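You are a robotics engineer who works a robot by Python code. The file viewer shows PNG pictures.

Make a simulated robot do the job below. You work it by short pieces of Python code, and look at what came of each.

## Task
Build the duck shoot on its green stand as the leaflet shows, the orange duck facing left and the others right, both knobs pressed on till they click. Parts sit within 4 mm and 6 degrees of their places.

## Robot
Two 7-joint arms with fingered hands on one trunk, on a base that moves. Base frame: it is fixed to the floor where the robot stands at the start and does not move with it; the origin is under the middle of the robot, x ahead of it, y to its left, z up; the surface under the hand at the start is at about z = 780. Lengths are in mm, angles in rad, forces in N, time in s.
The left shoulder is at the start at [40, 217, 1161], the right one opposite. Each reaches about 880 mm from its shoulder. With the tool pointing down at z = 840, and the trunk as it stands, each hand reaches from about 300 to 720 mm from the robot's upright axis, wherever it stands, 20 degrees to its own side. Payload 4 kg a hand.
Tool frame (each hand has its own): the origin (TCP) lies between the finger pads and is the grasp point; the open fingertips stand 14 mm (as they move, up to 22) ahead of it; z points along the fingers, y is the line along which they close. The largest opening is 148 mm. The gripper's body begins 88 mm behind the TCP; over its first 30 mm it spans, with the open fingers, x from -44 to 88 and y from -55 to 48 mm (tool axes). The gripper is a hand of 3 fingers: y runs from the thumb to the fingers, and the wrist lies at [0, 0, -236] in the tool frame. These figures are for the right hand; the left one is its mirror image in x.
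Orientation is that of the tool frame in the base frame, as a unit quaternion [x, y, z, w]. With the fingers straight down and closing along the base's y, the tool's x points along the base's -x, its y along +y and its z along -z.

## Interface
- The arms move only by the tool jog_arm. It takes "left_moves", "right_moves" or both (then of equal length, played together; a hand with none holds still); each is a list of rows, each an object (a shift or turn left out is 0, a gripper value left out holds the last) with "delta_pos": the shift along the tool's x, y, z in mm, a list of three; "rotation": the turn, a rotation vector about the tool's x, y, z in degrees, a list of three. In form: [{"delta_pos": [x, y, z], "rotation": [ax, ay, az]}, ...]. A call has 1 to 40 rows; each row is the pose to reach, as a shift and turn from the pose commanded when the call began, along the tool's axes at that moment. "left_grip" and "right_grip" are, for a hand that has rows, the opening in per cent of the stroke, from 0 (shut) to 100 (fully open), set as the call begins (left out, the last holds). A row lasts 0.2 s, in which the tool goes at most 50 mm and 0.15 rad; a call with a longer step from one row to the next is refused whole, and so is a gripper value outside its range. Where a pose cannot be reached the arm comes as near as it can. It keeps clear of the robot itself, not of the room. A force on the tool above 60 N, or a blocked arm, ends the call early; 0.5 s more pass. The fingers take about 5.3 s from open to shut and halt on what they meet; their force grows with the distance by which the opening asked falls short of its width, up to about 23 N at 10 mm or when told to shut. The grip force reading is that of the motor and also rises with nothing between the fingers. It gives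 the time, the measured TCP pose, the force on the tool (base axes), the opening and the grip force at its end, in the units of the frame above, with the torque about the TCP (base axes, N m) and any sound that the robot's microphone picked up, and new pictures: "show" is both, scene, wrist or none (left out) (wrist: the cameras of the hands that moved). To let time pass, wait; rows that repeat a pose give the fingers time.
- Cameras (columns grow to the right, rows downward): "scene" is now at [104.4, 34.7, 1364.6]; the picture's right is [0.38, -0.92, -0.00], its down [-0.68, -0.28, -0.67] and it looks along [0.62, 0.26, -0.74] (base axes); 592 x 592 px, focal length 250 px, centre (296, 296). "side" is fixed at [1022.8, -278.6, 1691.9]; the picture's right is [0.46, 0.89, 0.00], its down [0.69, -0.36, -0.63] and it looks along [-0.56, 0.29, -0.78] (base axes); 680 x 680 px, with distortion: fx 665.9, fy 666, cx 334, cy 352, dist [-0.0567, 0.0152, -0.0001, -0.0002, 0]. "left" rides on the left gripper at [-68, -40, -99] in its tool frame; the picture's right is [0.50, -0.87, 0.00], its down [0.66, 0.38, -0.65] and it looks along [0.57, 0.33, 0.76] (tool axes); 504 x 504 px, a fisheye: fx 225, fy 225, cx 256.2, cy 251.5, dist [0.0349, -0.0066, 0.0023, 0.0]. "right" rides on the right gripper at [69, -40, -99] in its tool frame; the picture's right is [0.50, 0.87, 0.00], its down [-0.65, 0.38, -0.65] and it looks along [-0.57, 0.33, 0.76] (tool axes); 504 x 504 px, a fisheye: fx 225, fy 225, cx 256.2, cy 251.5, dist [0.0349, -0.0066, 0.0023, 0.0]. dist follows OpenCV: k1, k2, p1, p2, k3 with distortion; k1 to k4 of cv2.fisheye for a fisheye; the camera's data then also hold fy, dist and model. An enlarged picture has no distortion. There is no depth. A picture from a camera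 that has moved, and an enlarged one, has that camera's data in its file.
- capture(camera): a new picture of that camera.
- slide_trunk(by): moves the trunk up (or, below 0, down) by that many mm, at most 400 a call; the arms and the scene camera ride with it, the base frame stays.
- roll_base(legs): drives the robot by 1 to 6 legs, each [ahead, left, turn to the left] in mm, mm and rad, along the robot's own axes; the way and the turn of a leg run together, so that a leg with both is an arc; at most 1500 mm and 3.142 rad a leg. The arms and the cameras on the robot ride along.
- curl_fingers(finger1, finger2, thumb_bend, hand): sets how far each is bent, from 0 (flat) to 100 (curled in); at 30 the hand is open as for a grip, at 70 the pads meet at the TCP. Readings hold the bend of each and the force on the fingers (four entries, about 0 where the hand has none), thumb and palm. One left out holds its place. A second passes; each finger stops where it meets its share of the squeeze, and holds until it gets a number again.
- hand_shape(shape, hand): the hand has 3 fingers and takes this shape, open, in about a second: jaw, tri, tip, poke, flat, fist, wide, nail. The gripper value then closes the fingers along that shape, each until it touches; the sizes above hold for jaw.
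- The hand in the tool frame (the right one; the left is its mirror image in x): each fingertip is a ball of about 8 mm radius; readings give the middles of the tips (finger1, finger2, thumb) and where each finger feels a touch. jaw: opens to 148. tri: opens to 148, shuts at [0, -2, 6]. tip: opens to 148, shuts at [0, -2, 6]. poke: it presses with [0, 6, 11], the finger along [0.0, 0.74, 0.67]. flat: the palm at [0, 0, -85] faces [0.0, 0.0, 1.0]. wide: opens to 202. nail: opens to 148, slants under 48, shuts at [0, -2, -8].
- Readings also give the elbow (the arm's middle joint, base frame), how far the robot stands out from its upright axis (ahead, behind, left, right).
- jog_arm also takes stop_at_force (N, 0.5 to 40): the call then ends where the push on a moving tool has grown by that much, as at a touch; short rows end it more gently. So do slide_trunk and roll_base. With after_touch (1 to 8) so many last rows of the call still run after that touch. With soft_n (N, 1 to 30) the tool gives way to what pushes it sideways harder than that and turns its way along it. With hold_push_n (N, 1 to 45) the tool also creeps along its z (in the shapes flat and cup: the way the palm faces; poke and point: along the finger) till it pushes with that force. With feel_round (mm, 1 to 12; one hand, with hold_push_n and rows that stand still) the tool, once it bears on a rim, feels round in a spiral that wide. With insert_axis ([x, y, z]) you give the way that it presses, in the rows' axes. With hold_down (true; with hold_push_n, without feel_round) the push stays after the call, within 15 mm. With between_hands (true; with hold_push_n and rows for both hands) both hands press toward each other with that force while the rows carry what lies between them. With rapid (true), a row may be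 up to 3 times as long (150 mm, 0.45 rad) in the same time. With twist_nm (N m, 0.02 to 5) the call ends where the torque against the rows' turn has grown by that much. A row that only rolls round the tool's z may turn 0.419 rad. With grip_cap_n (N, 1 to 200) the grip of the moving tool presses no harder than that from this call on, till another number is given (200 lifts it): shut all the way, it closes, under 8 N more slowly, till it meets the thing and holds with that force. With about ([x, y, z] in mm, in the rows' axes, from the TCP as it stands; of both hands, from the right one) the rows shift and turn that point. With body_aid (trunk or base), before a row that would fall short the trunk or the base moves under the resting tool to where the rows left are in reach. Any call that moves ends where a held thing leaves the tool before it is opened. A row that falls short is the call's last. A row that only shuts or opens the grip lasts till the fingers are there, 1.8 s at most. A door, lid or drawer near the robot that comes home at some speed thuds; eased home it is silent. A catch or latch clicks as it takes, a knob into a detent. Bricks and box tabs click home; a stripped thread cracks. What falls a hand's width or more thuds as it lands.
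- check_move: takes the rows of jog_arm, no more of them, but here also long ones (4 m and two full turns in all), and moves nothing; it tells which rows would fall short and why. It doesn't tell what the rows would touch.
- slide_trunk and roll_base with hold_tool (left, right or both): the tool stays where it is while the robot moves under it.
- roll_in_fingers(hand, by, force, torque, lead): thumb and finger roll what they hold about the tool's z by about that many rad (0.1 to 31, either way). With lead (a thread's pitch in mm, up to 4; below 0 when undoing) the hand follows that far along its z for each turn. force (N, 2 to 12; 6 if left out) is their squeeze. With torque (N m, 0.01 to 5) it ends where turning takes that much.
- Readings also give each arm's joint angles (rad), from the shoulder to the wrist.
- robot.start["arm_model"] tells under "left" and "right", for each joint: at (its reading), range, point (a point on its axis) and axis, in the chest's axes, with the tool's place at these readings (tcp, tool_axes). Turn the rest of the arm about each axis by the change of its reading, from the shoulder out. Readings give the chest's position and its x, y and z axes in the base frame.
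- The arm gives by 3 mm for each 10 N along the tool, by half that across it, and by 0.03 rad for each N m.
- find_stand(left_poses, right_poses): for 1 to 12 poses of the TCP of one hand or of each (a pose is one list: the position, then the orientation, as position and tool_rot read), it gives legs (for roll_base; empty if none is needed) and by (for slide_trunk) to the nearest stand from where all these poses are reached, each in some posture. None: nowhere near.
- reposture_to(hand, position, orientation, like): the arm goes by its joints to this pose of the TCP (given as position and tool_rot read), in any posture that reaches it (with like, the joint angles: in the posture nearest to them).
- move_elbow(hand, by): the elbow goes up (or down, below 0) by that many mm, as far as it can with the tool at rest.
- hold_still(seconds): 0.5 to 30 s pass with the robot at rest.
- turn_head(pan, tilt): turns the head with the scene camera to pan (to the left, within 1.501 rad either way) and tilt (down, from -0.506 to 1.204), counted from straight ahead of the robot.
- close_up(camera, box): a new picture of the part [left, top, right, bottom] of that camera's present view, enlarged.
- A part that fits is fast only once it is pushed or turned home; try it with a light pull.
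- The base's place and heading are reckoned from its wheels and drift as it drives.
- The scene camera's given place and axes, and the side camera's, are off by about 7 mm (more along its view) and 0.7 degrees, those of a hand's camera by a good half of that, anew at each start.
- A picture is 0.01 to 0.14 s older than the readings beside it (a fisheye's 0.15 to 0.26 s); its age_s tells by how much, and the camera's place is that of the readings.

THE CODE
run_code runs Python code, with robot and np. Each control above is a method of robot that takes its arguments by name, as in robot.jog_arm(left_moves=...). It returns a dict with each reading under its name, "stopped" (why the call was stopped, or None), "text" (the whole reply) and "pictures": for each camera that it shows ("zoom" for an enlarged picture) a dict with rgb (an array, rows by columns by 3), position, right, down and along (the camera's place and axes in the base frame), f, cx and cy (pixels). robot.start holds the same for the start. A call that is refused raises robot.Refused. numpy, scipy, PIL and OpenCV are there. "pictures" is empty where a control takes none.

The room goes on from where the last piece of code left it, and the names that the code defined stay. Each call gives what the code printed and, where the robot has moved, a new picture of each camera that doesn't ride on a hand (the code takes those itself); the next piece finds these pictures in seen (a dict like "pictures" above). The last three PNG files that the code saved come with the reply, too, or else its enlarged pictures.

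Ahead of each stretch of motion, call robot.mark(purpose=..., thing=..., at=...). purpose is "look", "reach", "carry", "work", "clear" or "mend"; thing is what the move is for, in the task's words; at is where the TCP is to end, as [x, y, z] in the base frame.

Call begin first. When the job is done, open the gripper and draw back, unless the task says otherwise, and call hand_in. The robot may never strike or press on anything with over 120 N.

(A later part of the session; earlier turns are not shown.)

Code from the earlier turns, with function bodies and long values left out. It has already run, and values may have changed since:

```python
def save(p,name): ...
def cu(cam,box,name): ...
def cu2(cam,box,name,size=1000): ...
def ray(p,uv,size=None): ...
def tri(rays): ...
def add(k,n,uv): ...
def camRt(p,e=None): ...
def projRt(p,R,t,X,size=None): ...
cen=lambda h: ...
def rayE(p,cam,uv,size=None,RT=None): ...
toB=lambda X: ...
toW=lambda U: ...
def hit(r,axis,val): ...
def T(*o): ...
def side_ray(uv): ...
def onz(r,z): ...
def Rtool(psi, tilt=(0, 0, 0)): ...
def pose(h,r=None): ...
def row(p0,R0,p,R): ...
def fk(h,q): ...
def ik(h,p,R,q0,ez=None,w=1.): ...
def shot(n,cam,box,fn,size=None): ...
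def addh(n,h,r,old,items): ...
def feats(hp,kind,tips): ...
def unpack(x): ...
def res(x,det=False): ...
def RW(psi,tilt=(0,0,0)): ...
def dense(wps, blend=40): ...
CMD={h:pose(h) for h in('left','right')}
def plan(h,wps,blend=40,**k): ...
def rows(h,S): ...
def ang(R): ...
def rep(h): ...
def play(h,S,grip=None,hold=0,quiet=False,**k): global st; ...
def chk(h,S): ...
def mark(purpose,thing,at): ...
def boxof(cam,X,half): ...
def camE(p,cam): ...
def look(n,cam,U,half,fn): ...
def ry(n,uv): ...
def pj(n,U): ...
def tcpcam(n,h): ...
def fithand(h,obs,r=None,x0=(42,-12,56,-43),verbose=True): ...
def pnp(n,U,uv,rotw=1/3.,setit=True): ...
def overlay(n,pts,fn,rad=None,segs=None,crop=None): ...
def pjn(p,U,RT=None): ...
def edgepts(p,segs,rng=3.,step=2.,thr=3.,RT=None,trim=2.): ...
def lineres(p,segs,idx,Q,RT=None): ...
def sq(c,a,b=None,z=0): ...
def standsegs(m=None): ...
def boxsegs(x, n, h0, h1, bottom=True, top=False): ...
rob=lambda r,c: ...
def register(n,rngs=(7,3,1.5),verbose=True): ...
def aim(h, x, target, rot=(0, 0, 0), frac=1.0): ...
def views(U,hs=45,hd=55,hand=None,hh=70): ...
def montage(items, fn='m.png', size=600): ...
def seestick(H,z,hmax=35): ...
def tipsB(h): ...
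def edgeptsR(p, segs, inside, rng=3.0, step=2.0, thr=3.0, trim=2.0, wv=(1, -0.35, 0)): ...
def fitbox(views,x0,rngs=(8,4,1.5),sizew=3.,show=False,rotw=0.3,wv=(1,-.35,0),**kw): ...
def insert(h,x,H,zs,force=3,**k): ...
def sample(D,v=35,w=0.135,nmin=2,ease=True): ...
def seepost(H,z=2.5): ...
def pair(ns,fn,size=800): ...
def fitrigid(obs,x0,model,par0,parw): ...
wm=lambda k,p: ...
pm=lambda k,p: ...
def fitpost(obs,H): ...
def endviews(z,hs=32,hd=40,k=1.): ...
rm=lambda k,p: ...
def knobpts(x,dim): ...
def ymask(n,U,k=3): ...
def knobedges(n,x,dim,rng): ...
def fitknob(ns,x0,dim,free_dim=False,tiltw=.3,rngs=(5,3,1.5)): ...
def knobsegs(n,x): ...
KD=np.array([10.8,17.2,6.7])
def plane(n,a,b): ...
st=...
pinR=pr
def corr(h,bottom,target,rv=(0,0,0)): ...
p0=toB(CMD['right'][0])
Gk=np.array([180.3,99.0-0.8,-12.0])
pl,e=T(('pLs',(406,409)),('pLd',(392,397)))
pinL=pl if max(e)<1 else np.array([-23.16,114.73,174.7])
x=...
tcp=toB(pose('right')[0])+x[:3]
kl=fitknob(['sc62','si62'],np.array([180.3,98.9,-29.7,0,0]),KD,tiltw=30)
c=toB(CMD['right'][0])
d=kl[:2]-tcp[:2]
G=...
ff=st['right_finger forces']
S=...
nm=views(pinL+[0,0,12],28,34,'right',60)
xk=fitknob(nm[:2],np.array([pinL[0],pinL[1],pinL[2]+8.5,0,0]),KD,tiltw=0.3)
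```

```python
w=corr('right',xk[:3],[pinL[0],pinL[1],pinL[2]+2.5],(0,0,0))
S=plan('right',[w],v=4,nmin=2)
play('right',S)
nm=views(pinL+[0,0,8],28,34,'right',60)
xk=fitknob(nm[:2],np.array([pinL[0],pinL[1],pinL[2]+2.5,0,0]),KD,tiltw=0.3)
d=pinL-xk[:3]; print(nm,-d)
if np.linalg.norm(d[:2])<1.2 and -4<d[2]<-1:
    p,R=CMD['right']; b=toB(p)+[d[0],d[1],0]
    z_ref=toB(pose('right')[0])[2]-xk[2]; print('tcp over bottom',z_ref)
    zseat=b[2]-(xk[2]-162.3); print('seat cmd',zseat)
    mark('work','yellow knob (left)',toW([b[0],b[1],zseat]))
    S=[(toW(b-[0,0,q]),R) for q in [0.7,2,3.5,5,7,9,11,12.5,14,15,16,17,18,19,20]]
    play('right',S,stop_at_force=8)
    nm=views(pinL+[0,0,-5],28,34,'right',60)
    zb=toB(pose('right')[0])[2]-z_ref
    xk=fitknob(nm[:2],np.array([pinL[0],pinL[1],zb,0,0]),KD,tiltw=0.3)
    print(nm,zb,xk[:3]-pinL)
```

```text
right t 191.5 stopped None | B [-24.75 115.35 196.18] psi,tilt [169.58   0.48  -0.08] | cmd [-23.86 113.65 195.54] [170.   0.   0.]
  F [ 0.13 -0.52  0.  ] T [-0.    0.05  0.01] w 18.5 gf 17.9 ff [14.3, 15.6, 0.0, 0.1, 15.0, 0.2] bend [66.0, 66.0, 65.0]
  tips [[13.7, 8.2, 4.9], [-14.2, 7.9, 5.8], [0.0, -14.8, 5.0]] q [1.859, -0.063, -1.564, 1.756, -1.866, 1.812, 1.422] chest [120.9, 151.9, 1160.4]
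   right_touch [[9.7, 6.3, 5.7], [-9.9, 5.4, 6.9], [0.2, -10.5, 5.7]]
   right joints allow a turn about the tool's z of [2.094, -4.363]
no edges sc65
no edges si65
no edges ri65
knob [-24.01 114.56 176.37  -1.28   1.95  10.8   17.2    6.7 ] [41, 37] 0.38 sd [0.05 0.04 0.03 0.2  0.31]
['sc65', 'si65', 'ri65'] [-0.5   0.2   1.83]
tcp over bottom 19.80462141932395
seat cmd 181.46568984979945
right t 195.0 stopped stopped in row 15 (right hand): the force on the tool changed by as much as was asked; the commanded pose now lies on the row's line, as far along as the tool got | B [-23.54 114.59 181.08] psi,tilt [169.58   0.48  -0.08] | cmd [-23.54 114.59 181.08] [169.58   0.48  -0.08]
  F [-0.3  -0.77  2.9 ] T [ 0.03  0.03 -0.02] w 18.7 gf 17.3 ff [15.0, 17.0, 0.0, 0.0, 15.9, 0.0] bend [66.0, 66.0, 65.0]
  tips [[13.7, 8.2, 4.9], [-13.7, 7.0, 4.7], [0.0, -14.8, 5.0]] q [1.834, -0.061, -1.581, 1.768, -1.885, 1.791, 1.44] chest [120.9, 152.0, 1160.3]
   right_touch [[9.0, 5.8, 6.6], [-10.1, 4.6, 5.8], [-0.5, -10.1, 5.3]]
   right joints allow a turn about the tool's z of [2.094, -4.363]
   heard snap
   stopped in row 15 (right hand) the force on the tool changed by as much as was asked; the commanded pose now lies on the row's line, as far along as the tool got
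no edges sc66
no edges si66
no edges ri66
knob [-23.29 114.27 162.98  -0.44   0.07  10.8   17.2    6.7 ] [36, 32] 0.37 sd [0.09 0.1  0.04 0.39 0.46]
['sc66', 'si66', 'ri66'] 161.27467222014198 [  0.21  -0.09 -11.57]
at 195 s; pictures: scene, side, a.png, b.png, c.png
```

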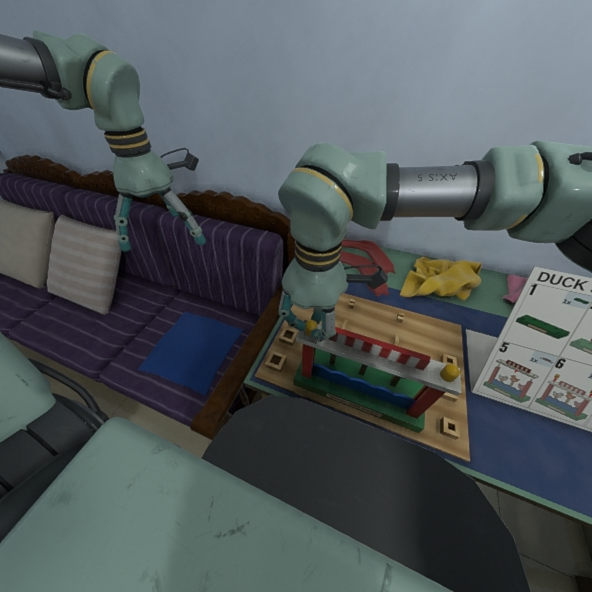

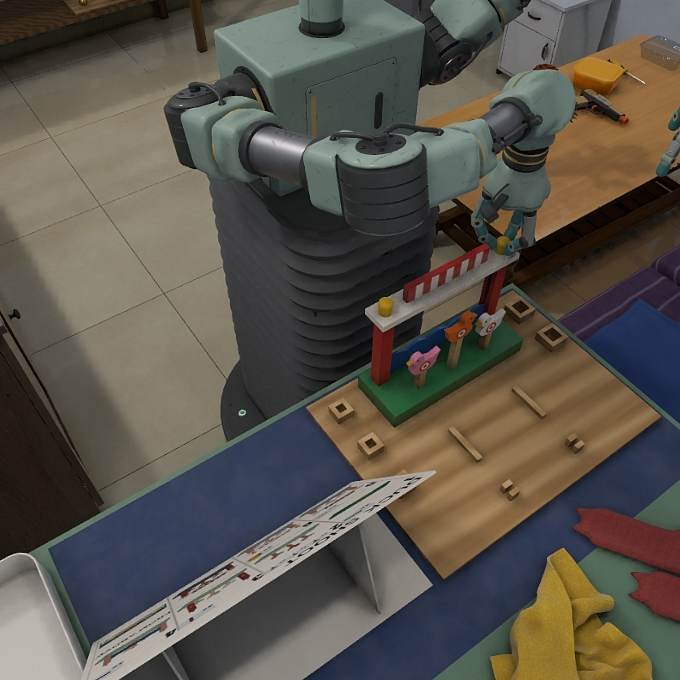

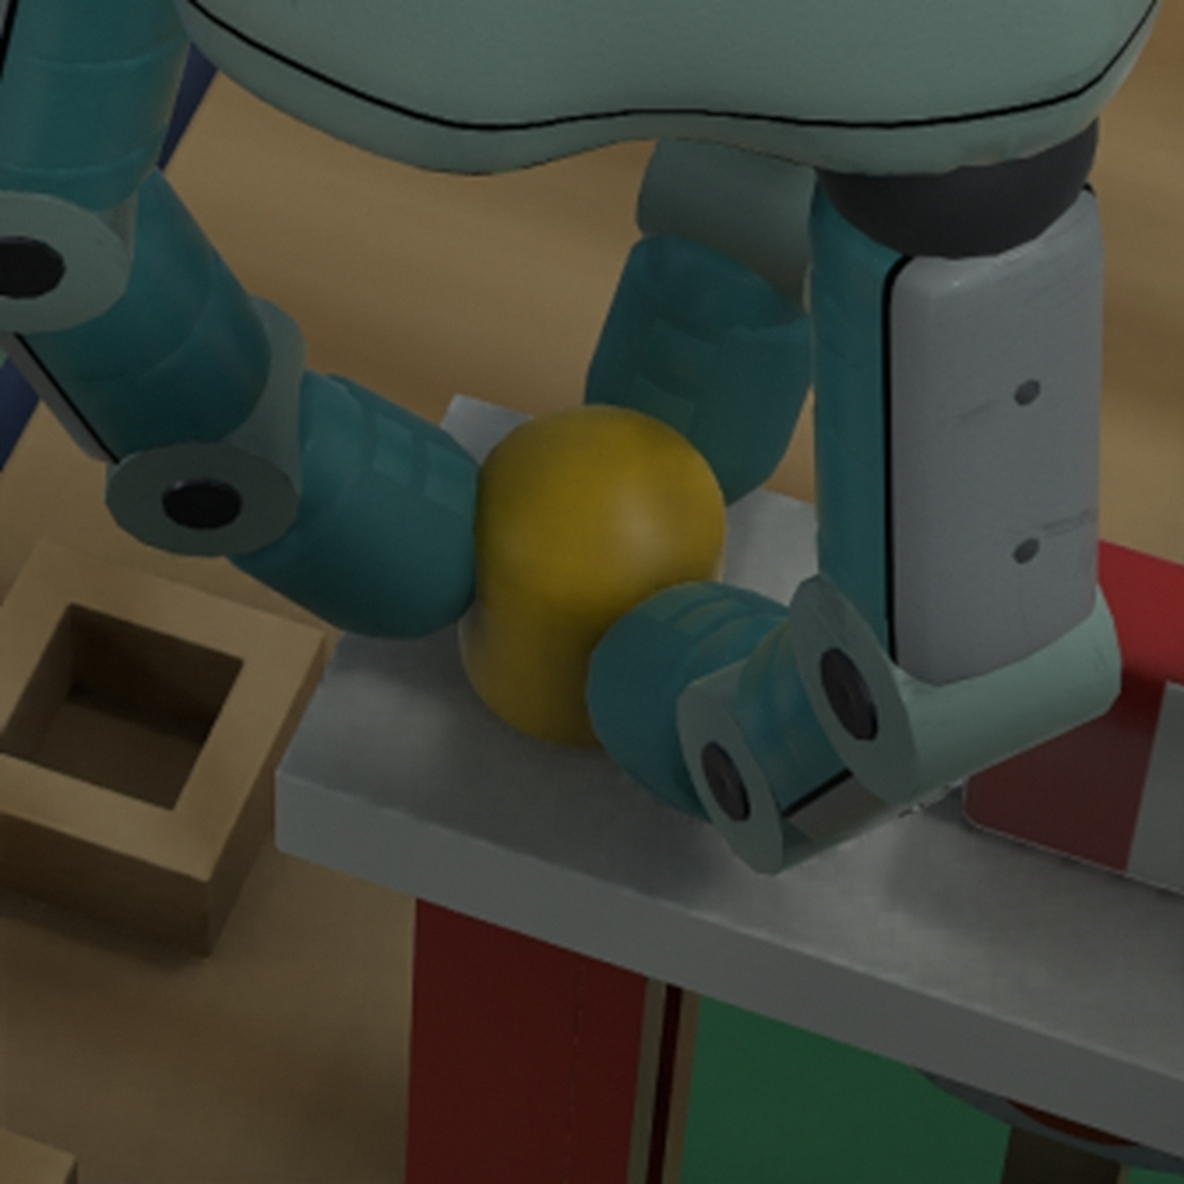

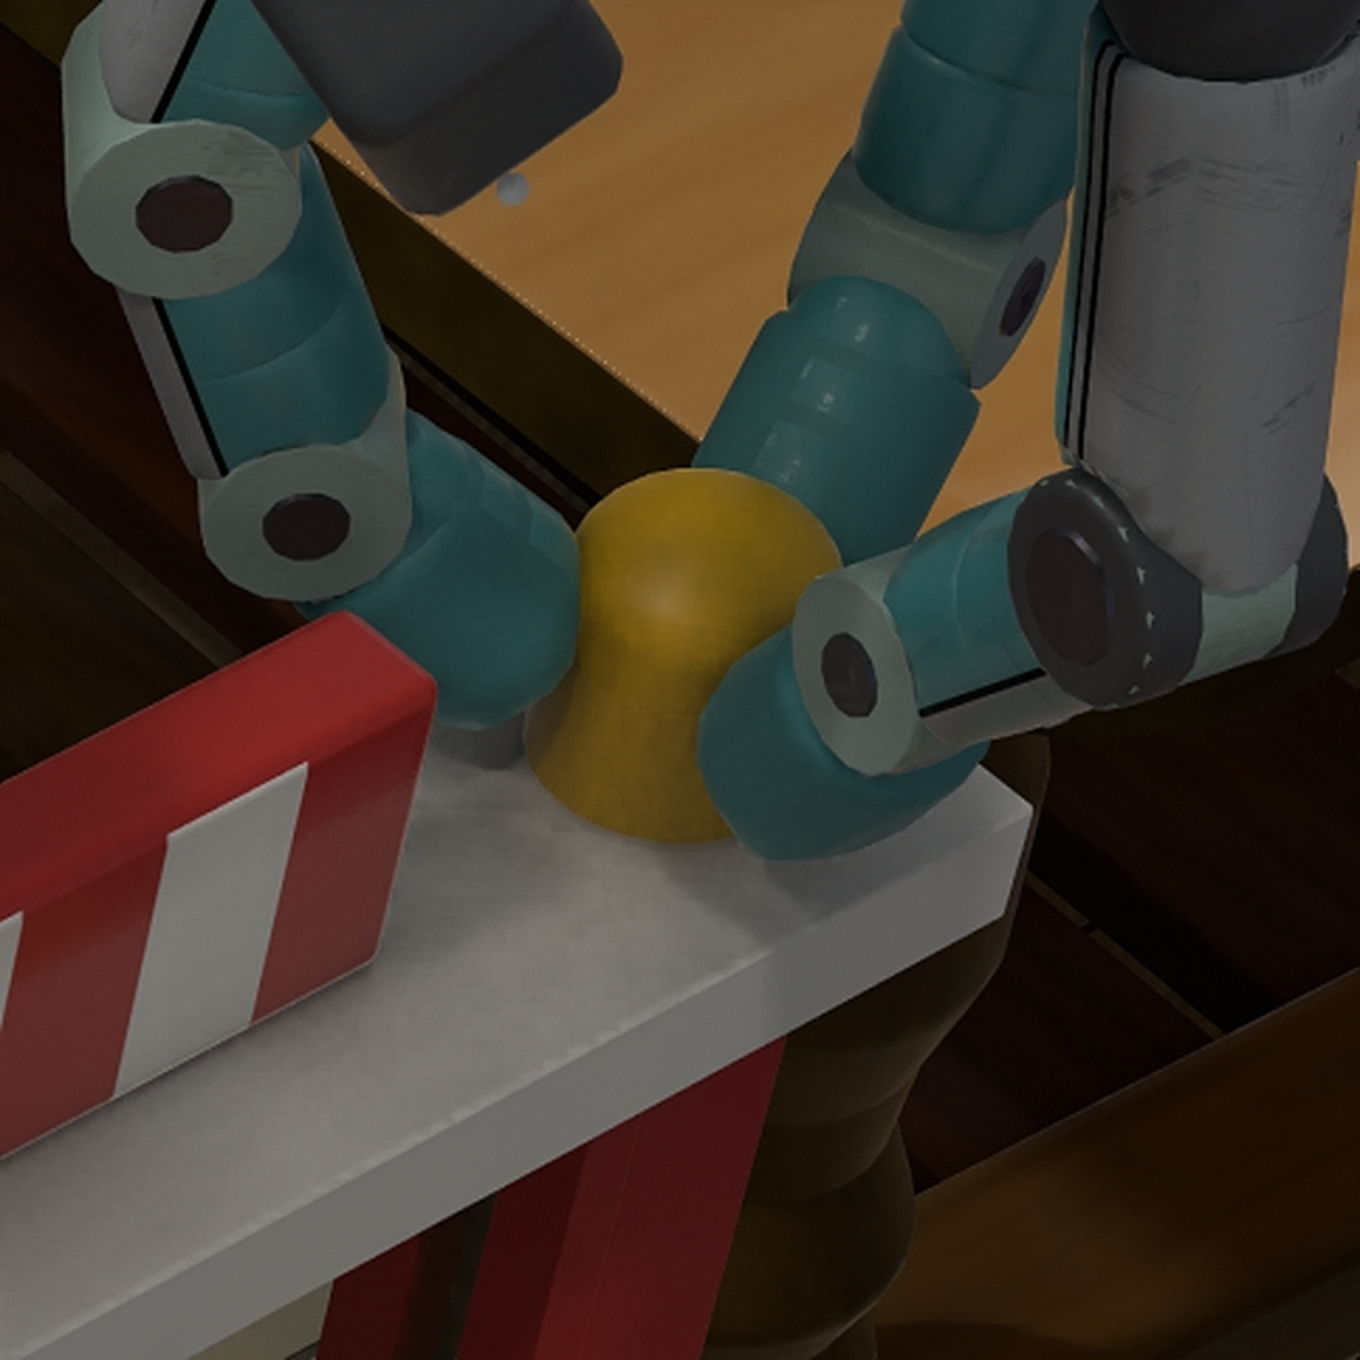

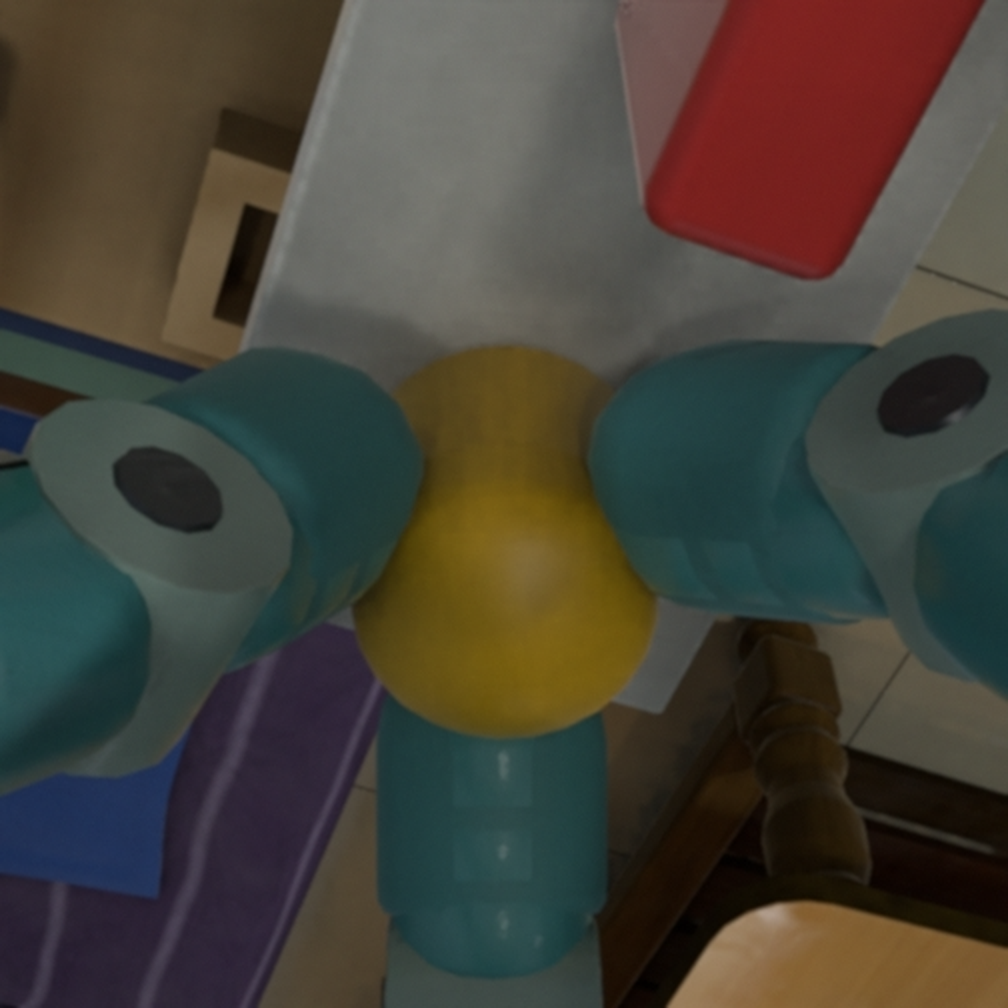

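```python
_=look('qa','side',pinL+[0,0,-10],34,'a.png')
S=[(toW([b[0],b[1],z]),R) for z in [182.5,183.7,184.3]]
play('right',S)
_=look('qb','side',pinL+[0,0,-10],34,'b.png')
pair(['qa','qb'],'a.png')
import os; os.remove('b.png')
```

```text
right t 196.0 stopped None | B [-24.25 112.97 183.58] psi,tilt [170.15   0.04  -0.25] | cmd [-23.35 113.45 184.3 ] [170.   0.   0.]
  F [ 0.15 -0.42 -1.6 ] T [ 0.04  0.05 -0.01] w 18.7 gf 17.7 ff [14.2, 16.5, 0.0, 0.0, 15.2, 0.0] bend [66.0, 66.0, 65.0]
  tips [[13.7, 8.2, 4.9], [-13.7, 7.0, 4.7], [0.0, -14.8, 5.0]] q [1.843, -0.065, -1.583, 1.766, -1.88, 1.798, 1.428] chest [121.0, 151.9, 1160.3]
   right_touch [[9.0, 5.7, 6.0], [-10.3, 4.9, 5.7], [-0.3, -10.0, 5.4]]
   right joints allow a turn about the tool's z of [2.094, -4.363]
Traceback (most recent call last):
  File "code101", line 6, in <module>
    import os; os.remove('b.png')
               ~~~~~~~~~^^^^^^^^^
FileNotFoundError: [Errno 2] No such file or directory: 'b.png'
at 196 s; pictures: scene, side, 541_zoom.png, 544_zoom.png
```

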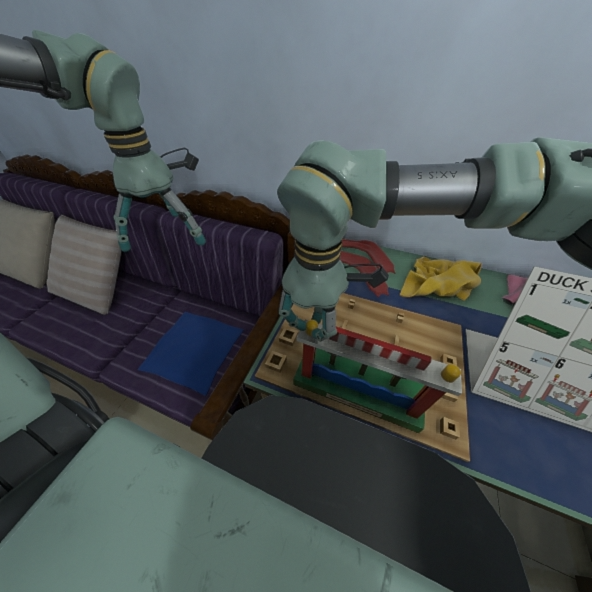

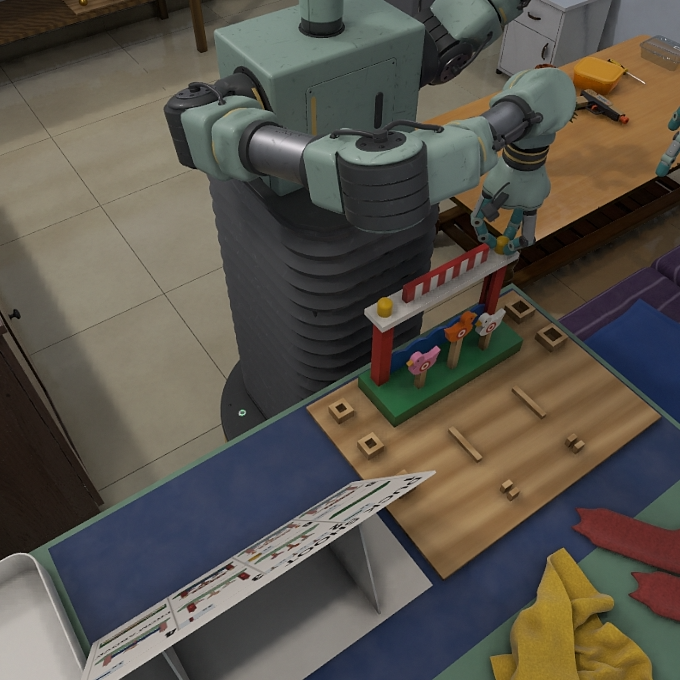

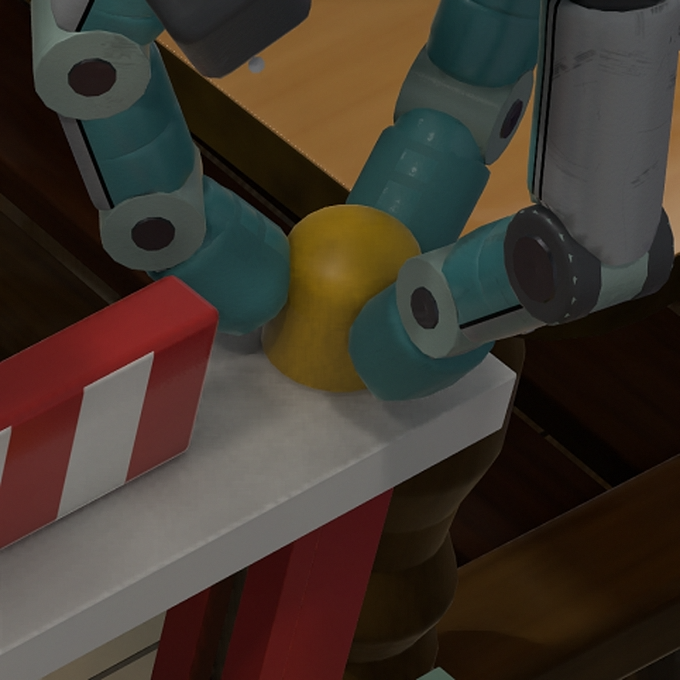

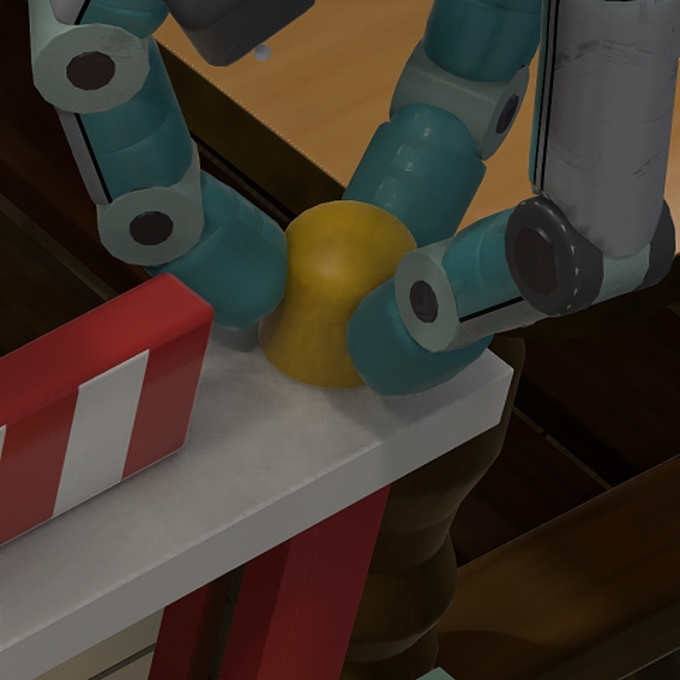

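```python
S=[(toW([b[0]+0.2,b[1]+0.7,z]),R) for z in [182.5,181,179.3]]
play('right',S)
End=np.array([-50,-190,310.])
S2=plan('right',[(toW([b[0]+0.2,b[1]+0.7,265]),RW(170)),(toW(End),RW(180))],blend=30,v=36)
t=chk('right',S2); print(len(S2),t[:100])
mark('clear','duck shoot',toW(End))
play('right',[(toW([b[0]+0.2,b[1]+0.7,181.3]),R)]*3,grip=24)
if t.startswith('every') and st['right_gripper_width']>27:
    S2=plan('right',[(toW([b[0]+0.2,b[1]+0.7,265]),RW(170)),(toW(End),RW(180))],blend=30,v=36)
    play('right',S2,grip=70)
_=look('f1','scene',np.array([-23,0,90.]),105,'a.png'); _=look('f2','side',np.array([0,0,80.]),105,'b.png')
```

```text
right t 197.0 stopped None | B [-22.09 113.29 182.78] psi,tilt [170.15   0.11  -0.34] | cmd [-23.15 114.15 179.3 ] [170.   0.   0.]
  F [ 0.2  -0.03  4.2 ] T [0.01 0.03 0.03] w 18.7 gf 17.8 ff [15.2, 17.8, 0.1, 0.1, 16.0, 0.0] bend [66.0, 66.0, 65.0]
  tips [[13.7, 8.2, 4.9], [-13.7, 7.0, 4.7], [0.0, -14.8, 5.0]] q [1.84, -0.066, -1.587, 1.765, -1.883, 1.792, 1.428] chest [120.5, 151.8, 1160.4]
   right_touch [[8.8, 6.3, 6.5], [-10.4, 4.9, 6.1], [0.5, -10.2, 5.6]]
   right joints allow a turn about the tool's z of [2.094, -4.363]
13 every row is in reach
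right fingertips at the last pose, as now bent (base frame): [[463.0, -9.0, 11
right t 198.1 stopped None | B [-22.81 113.99 180.88] psi,tilt [170.15  -0.05  -0.32] | cmd [-23.15 114.15 181.3 ] [170.   0.   0.]
  F [ 0.31  0.06 -0.4 ] T [0.01 0.01 0.01] w 35.7 gf 0.0 ff [0.0, 0.1, 0.1, 0.0, 0.0, 0.0] bend [61.0, 61.0, 60.0]
  tips [[21.8, 11.4, 4.0], [-22.0, 12.4, 5.8], [-0.2, -24.8, 4.8]] q [1.84, -0.065, -1.588, 1.766, -1.883, 1.794, 1.429] chest [120.9, 151.9, 1160.3]
   left_mean force [0.0, 0.01, 0.22]
   right_mean force [-0.08, 0.21, 0.91]
   right joints allow a turn about the tool's z of [2.094, -4.363]
right t 201.2 stopped None | B [ -48.44 -190.45  312.38] psi,tilt [180.2   -0.26  -0.23] | cmd [ -50. -190.  310.] [180.   0.   0.]
  F [-1.71  0.83 -0.6 ] T [0. 0. 0.] w 102.2 gf 0.1 ff [0.1, 0.0, 0.0, 0.0, 0.0, 0.0] bend [42.0, 42.0, 42.0]
  tips [[52.2, 30.1, 5.0], [-51.7, 29.2, 5.9], [0.1, -59.5, 5.8]] q [2.166, 0.792, -1.522, 2.194, -1.677, 2.103, 0.728] chest [120.9, 151.1, 1159.2]
   right joints allow a turn about the tool's z of [2.269, -3.665]
at 201 s; pictures: scene, side, a.png, b.png
```

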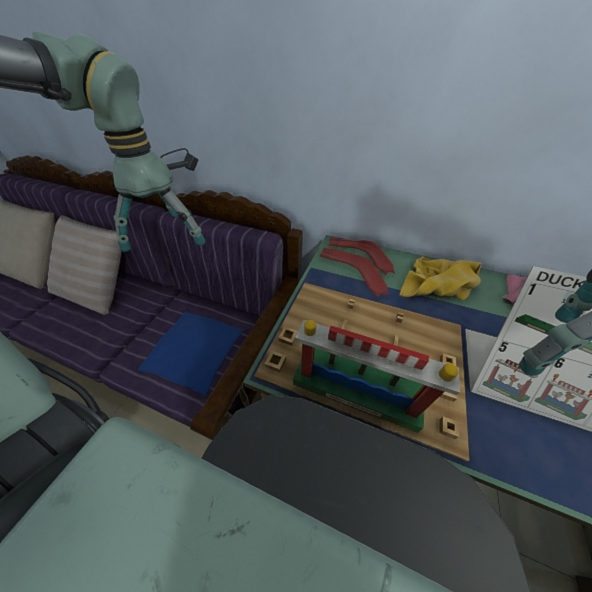

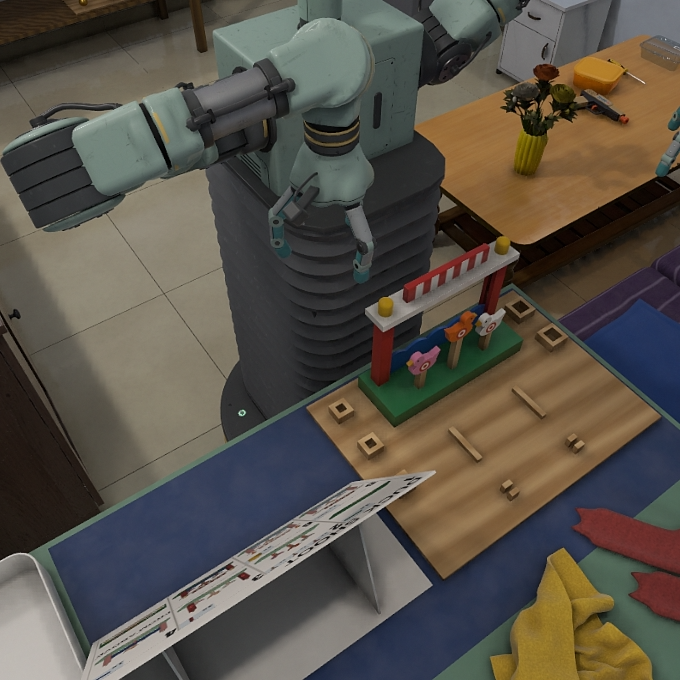

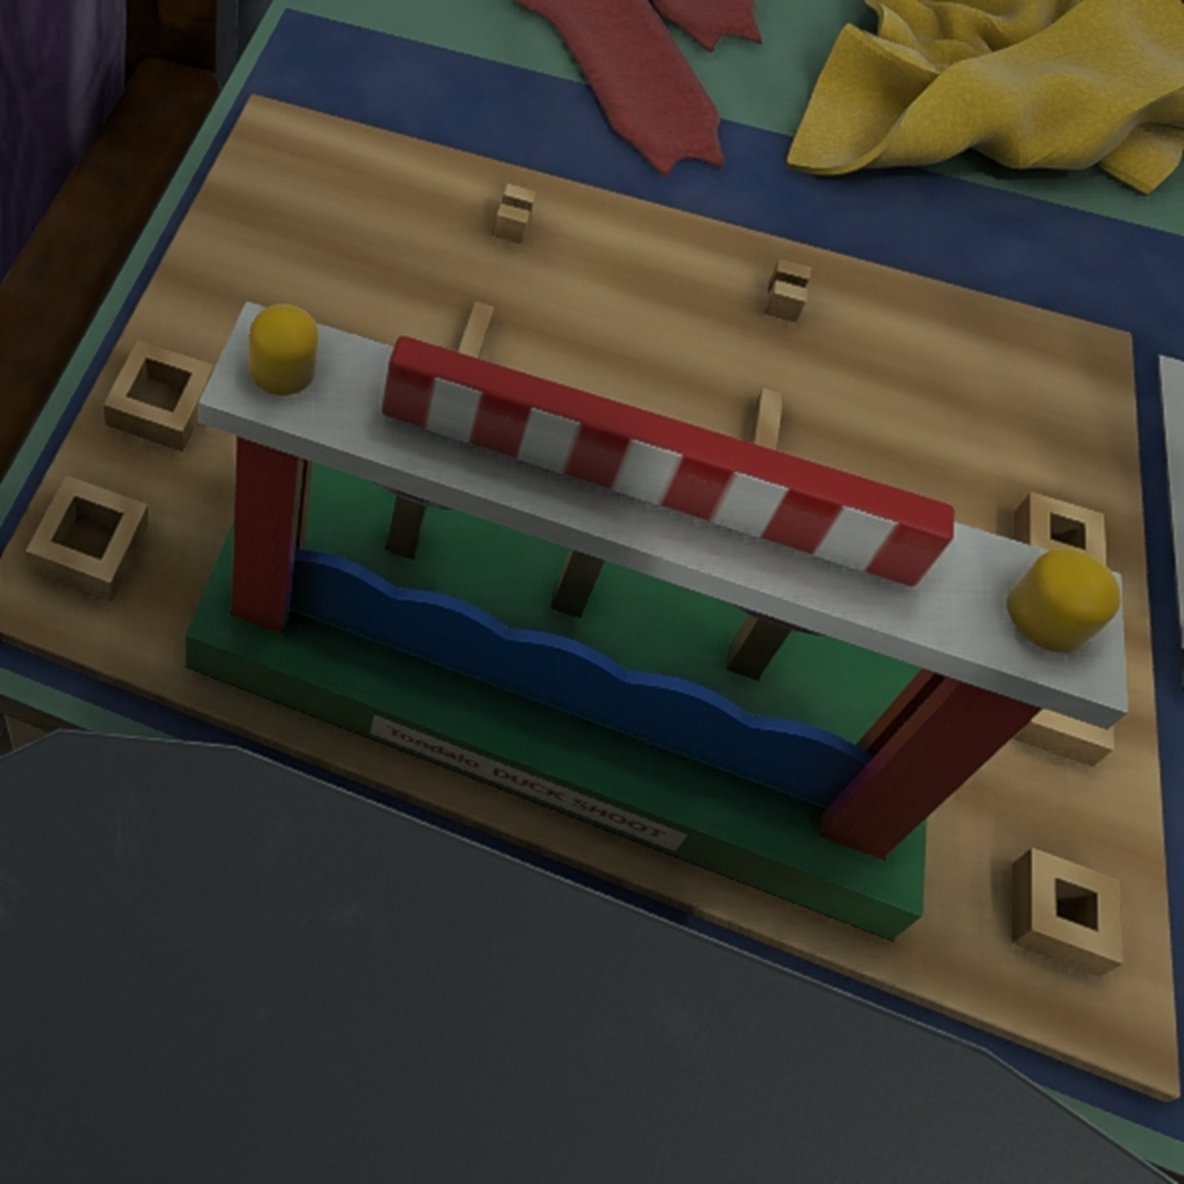

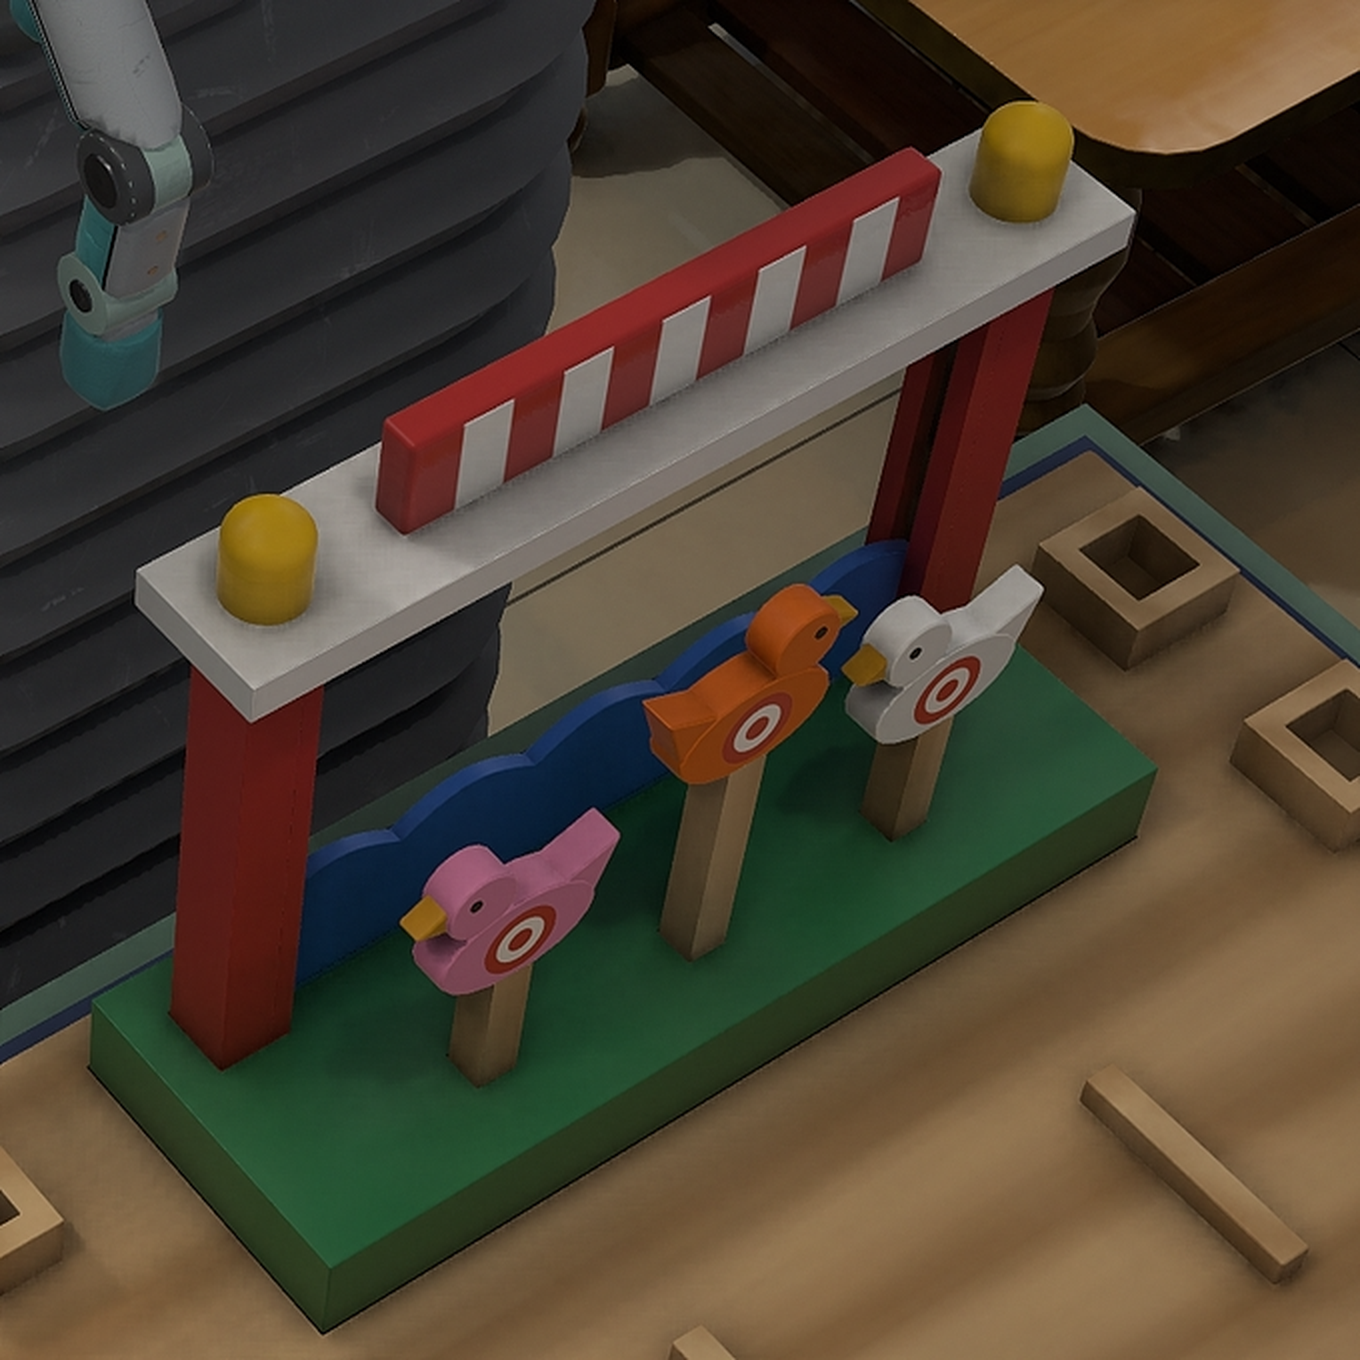

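```python
for P,t in ((pinL,'L'),(pinR,'R')):
    _=look('e1'+t,'scene',P,20,'a.png'); _=look('e2'+t,'side',P,24,'a.png')
    fitknob(['e1'+t,'e2'+t],np.array([P[0],P[1],162.6,0,0]),KD,tiltw=0.3)
print('roof',T(('f1',(1127,708)),('f2',(137,570))),T(('f1',(247,302)),('f2',(1135,211))))
print('wave cusps',T(('f1',(752,721)),('f2',(394,833))),T(('f1',(628,678)),('f2',(528,758))),T(('f1',(509,633)),('f2',(661,684))))
print('wave foot',hit(ry('f2',(340,964)),2,0),hit(ry('f2',(640,790)),2,0),hit(ry('f1',(780,791)),2,0),hit(ry('f1',(400,651)),2,0))
_=look('lf','scene',np.array([115,-380,15.]),75,'a.png')
_=look('lg','right',np.array([130,-400,40.]),130,'b.png') if False else None
```

```text
knob [-23.58 114.33 163.05   1.01  -0.41  10.81  17.2    6.7 ] [90, 87] 0.56 sd [0.02 0.02 0.02 0.09 0.11]
knob [ -23.71 -114.72  162.85   -0.56    0.95   10.81   17.2     6.7 ] [90, 90] 0.76 sd [0.05 0.04 0.02 0.2  0.27]
roof (array([ -44.46, -134.28,  162.76]), array([0.43, 0.43])) (array([ -2.31, 134.04, 162.34]), array([0.01, 0.01]))
wave cusps (array([-23.16, -66.25,  42.77]), array([0.11, 0.11])) (array([-23.38, -22.88,  42.31]), array([0.21, 0.21])) (array([-22.81,  20.84,  42.83]), array([0.13, 0.13]))
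wave foot [-22.4  -80.11   0.  ] [-22.95  20.94  -0.  ] [-24.07 -88.24   0.  ] [-24.13  57.55   0.  ]
at 201 s; pictures: a.png
```

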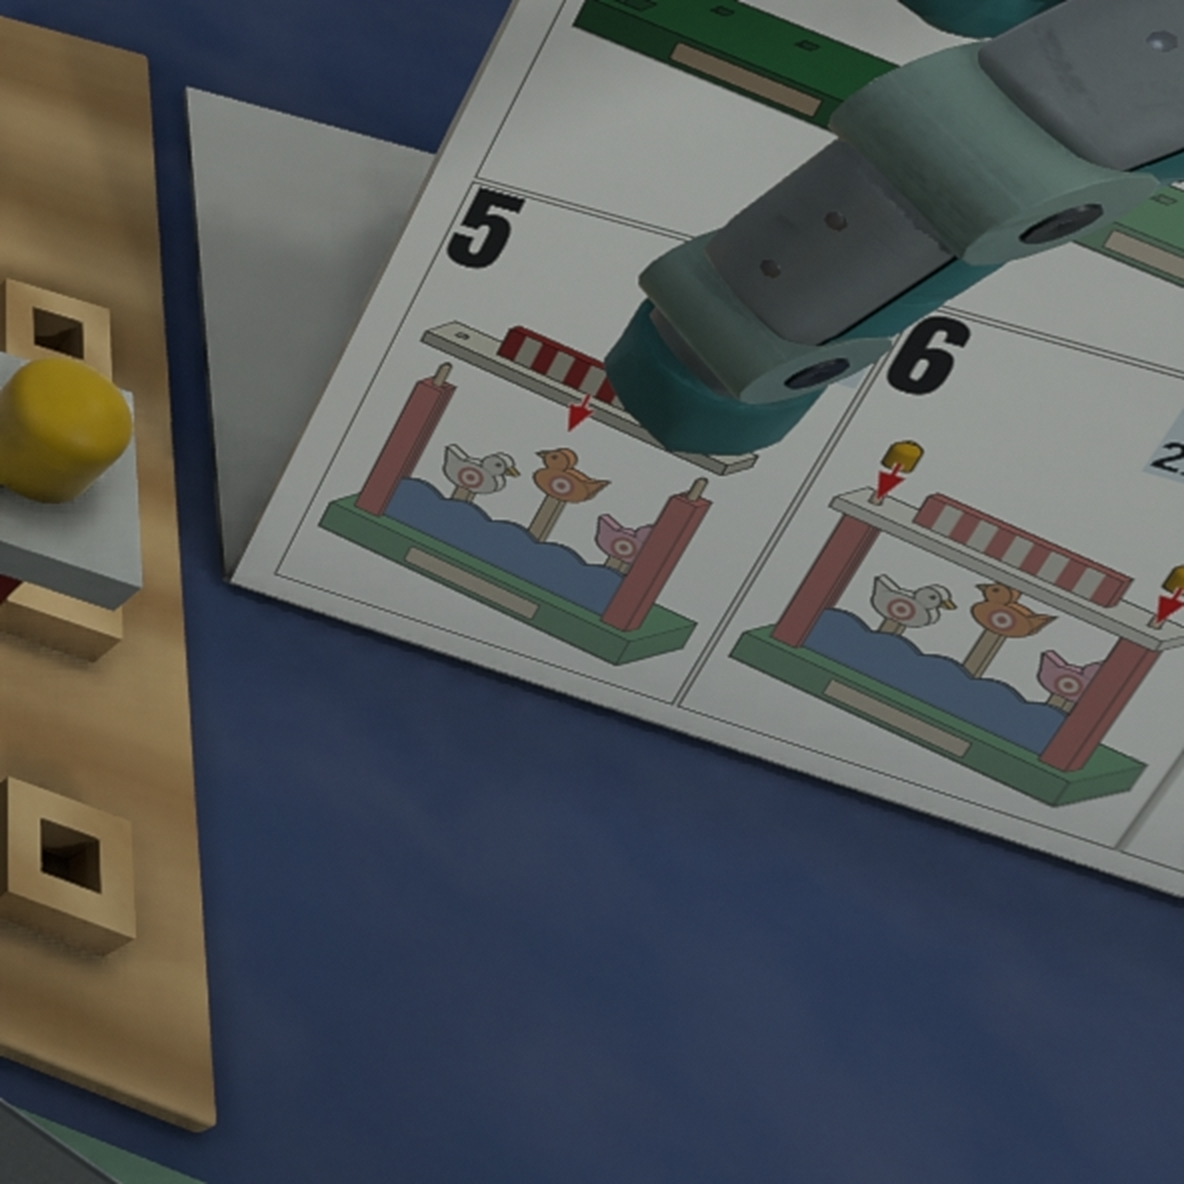

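```python
_=look('w1','scene',np.array([-23,-85,15.]),24,'a.png'); _=look('w2','side',np.array([-23,-85,15.]),28,'b.png')
```

```text
at 201 s; pictures: a.png, b.png
```

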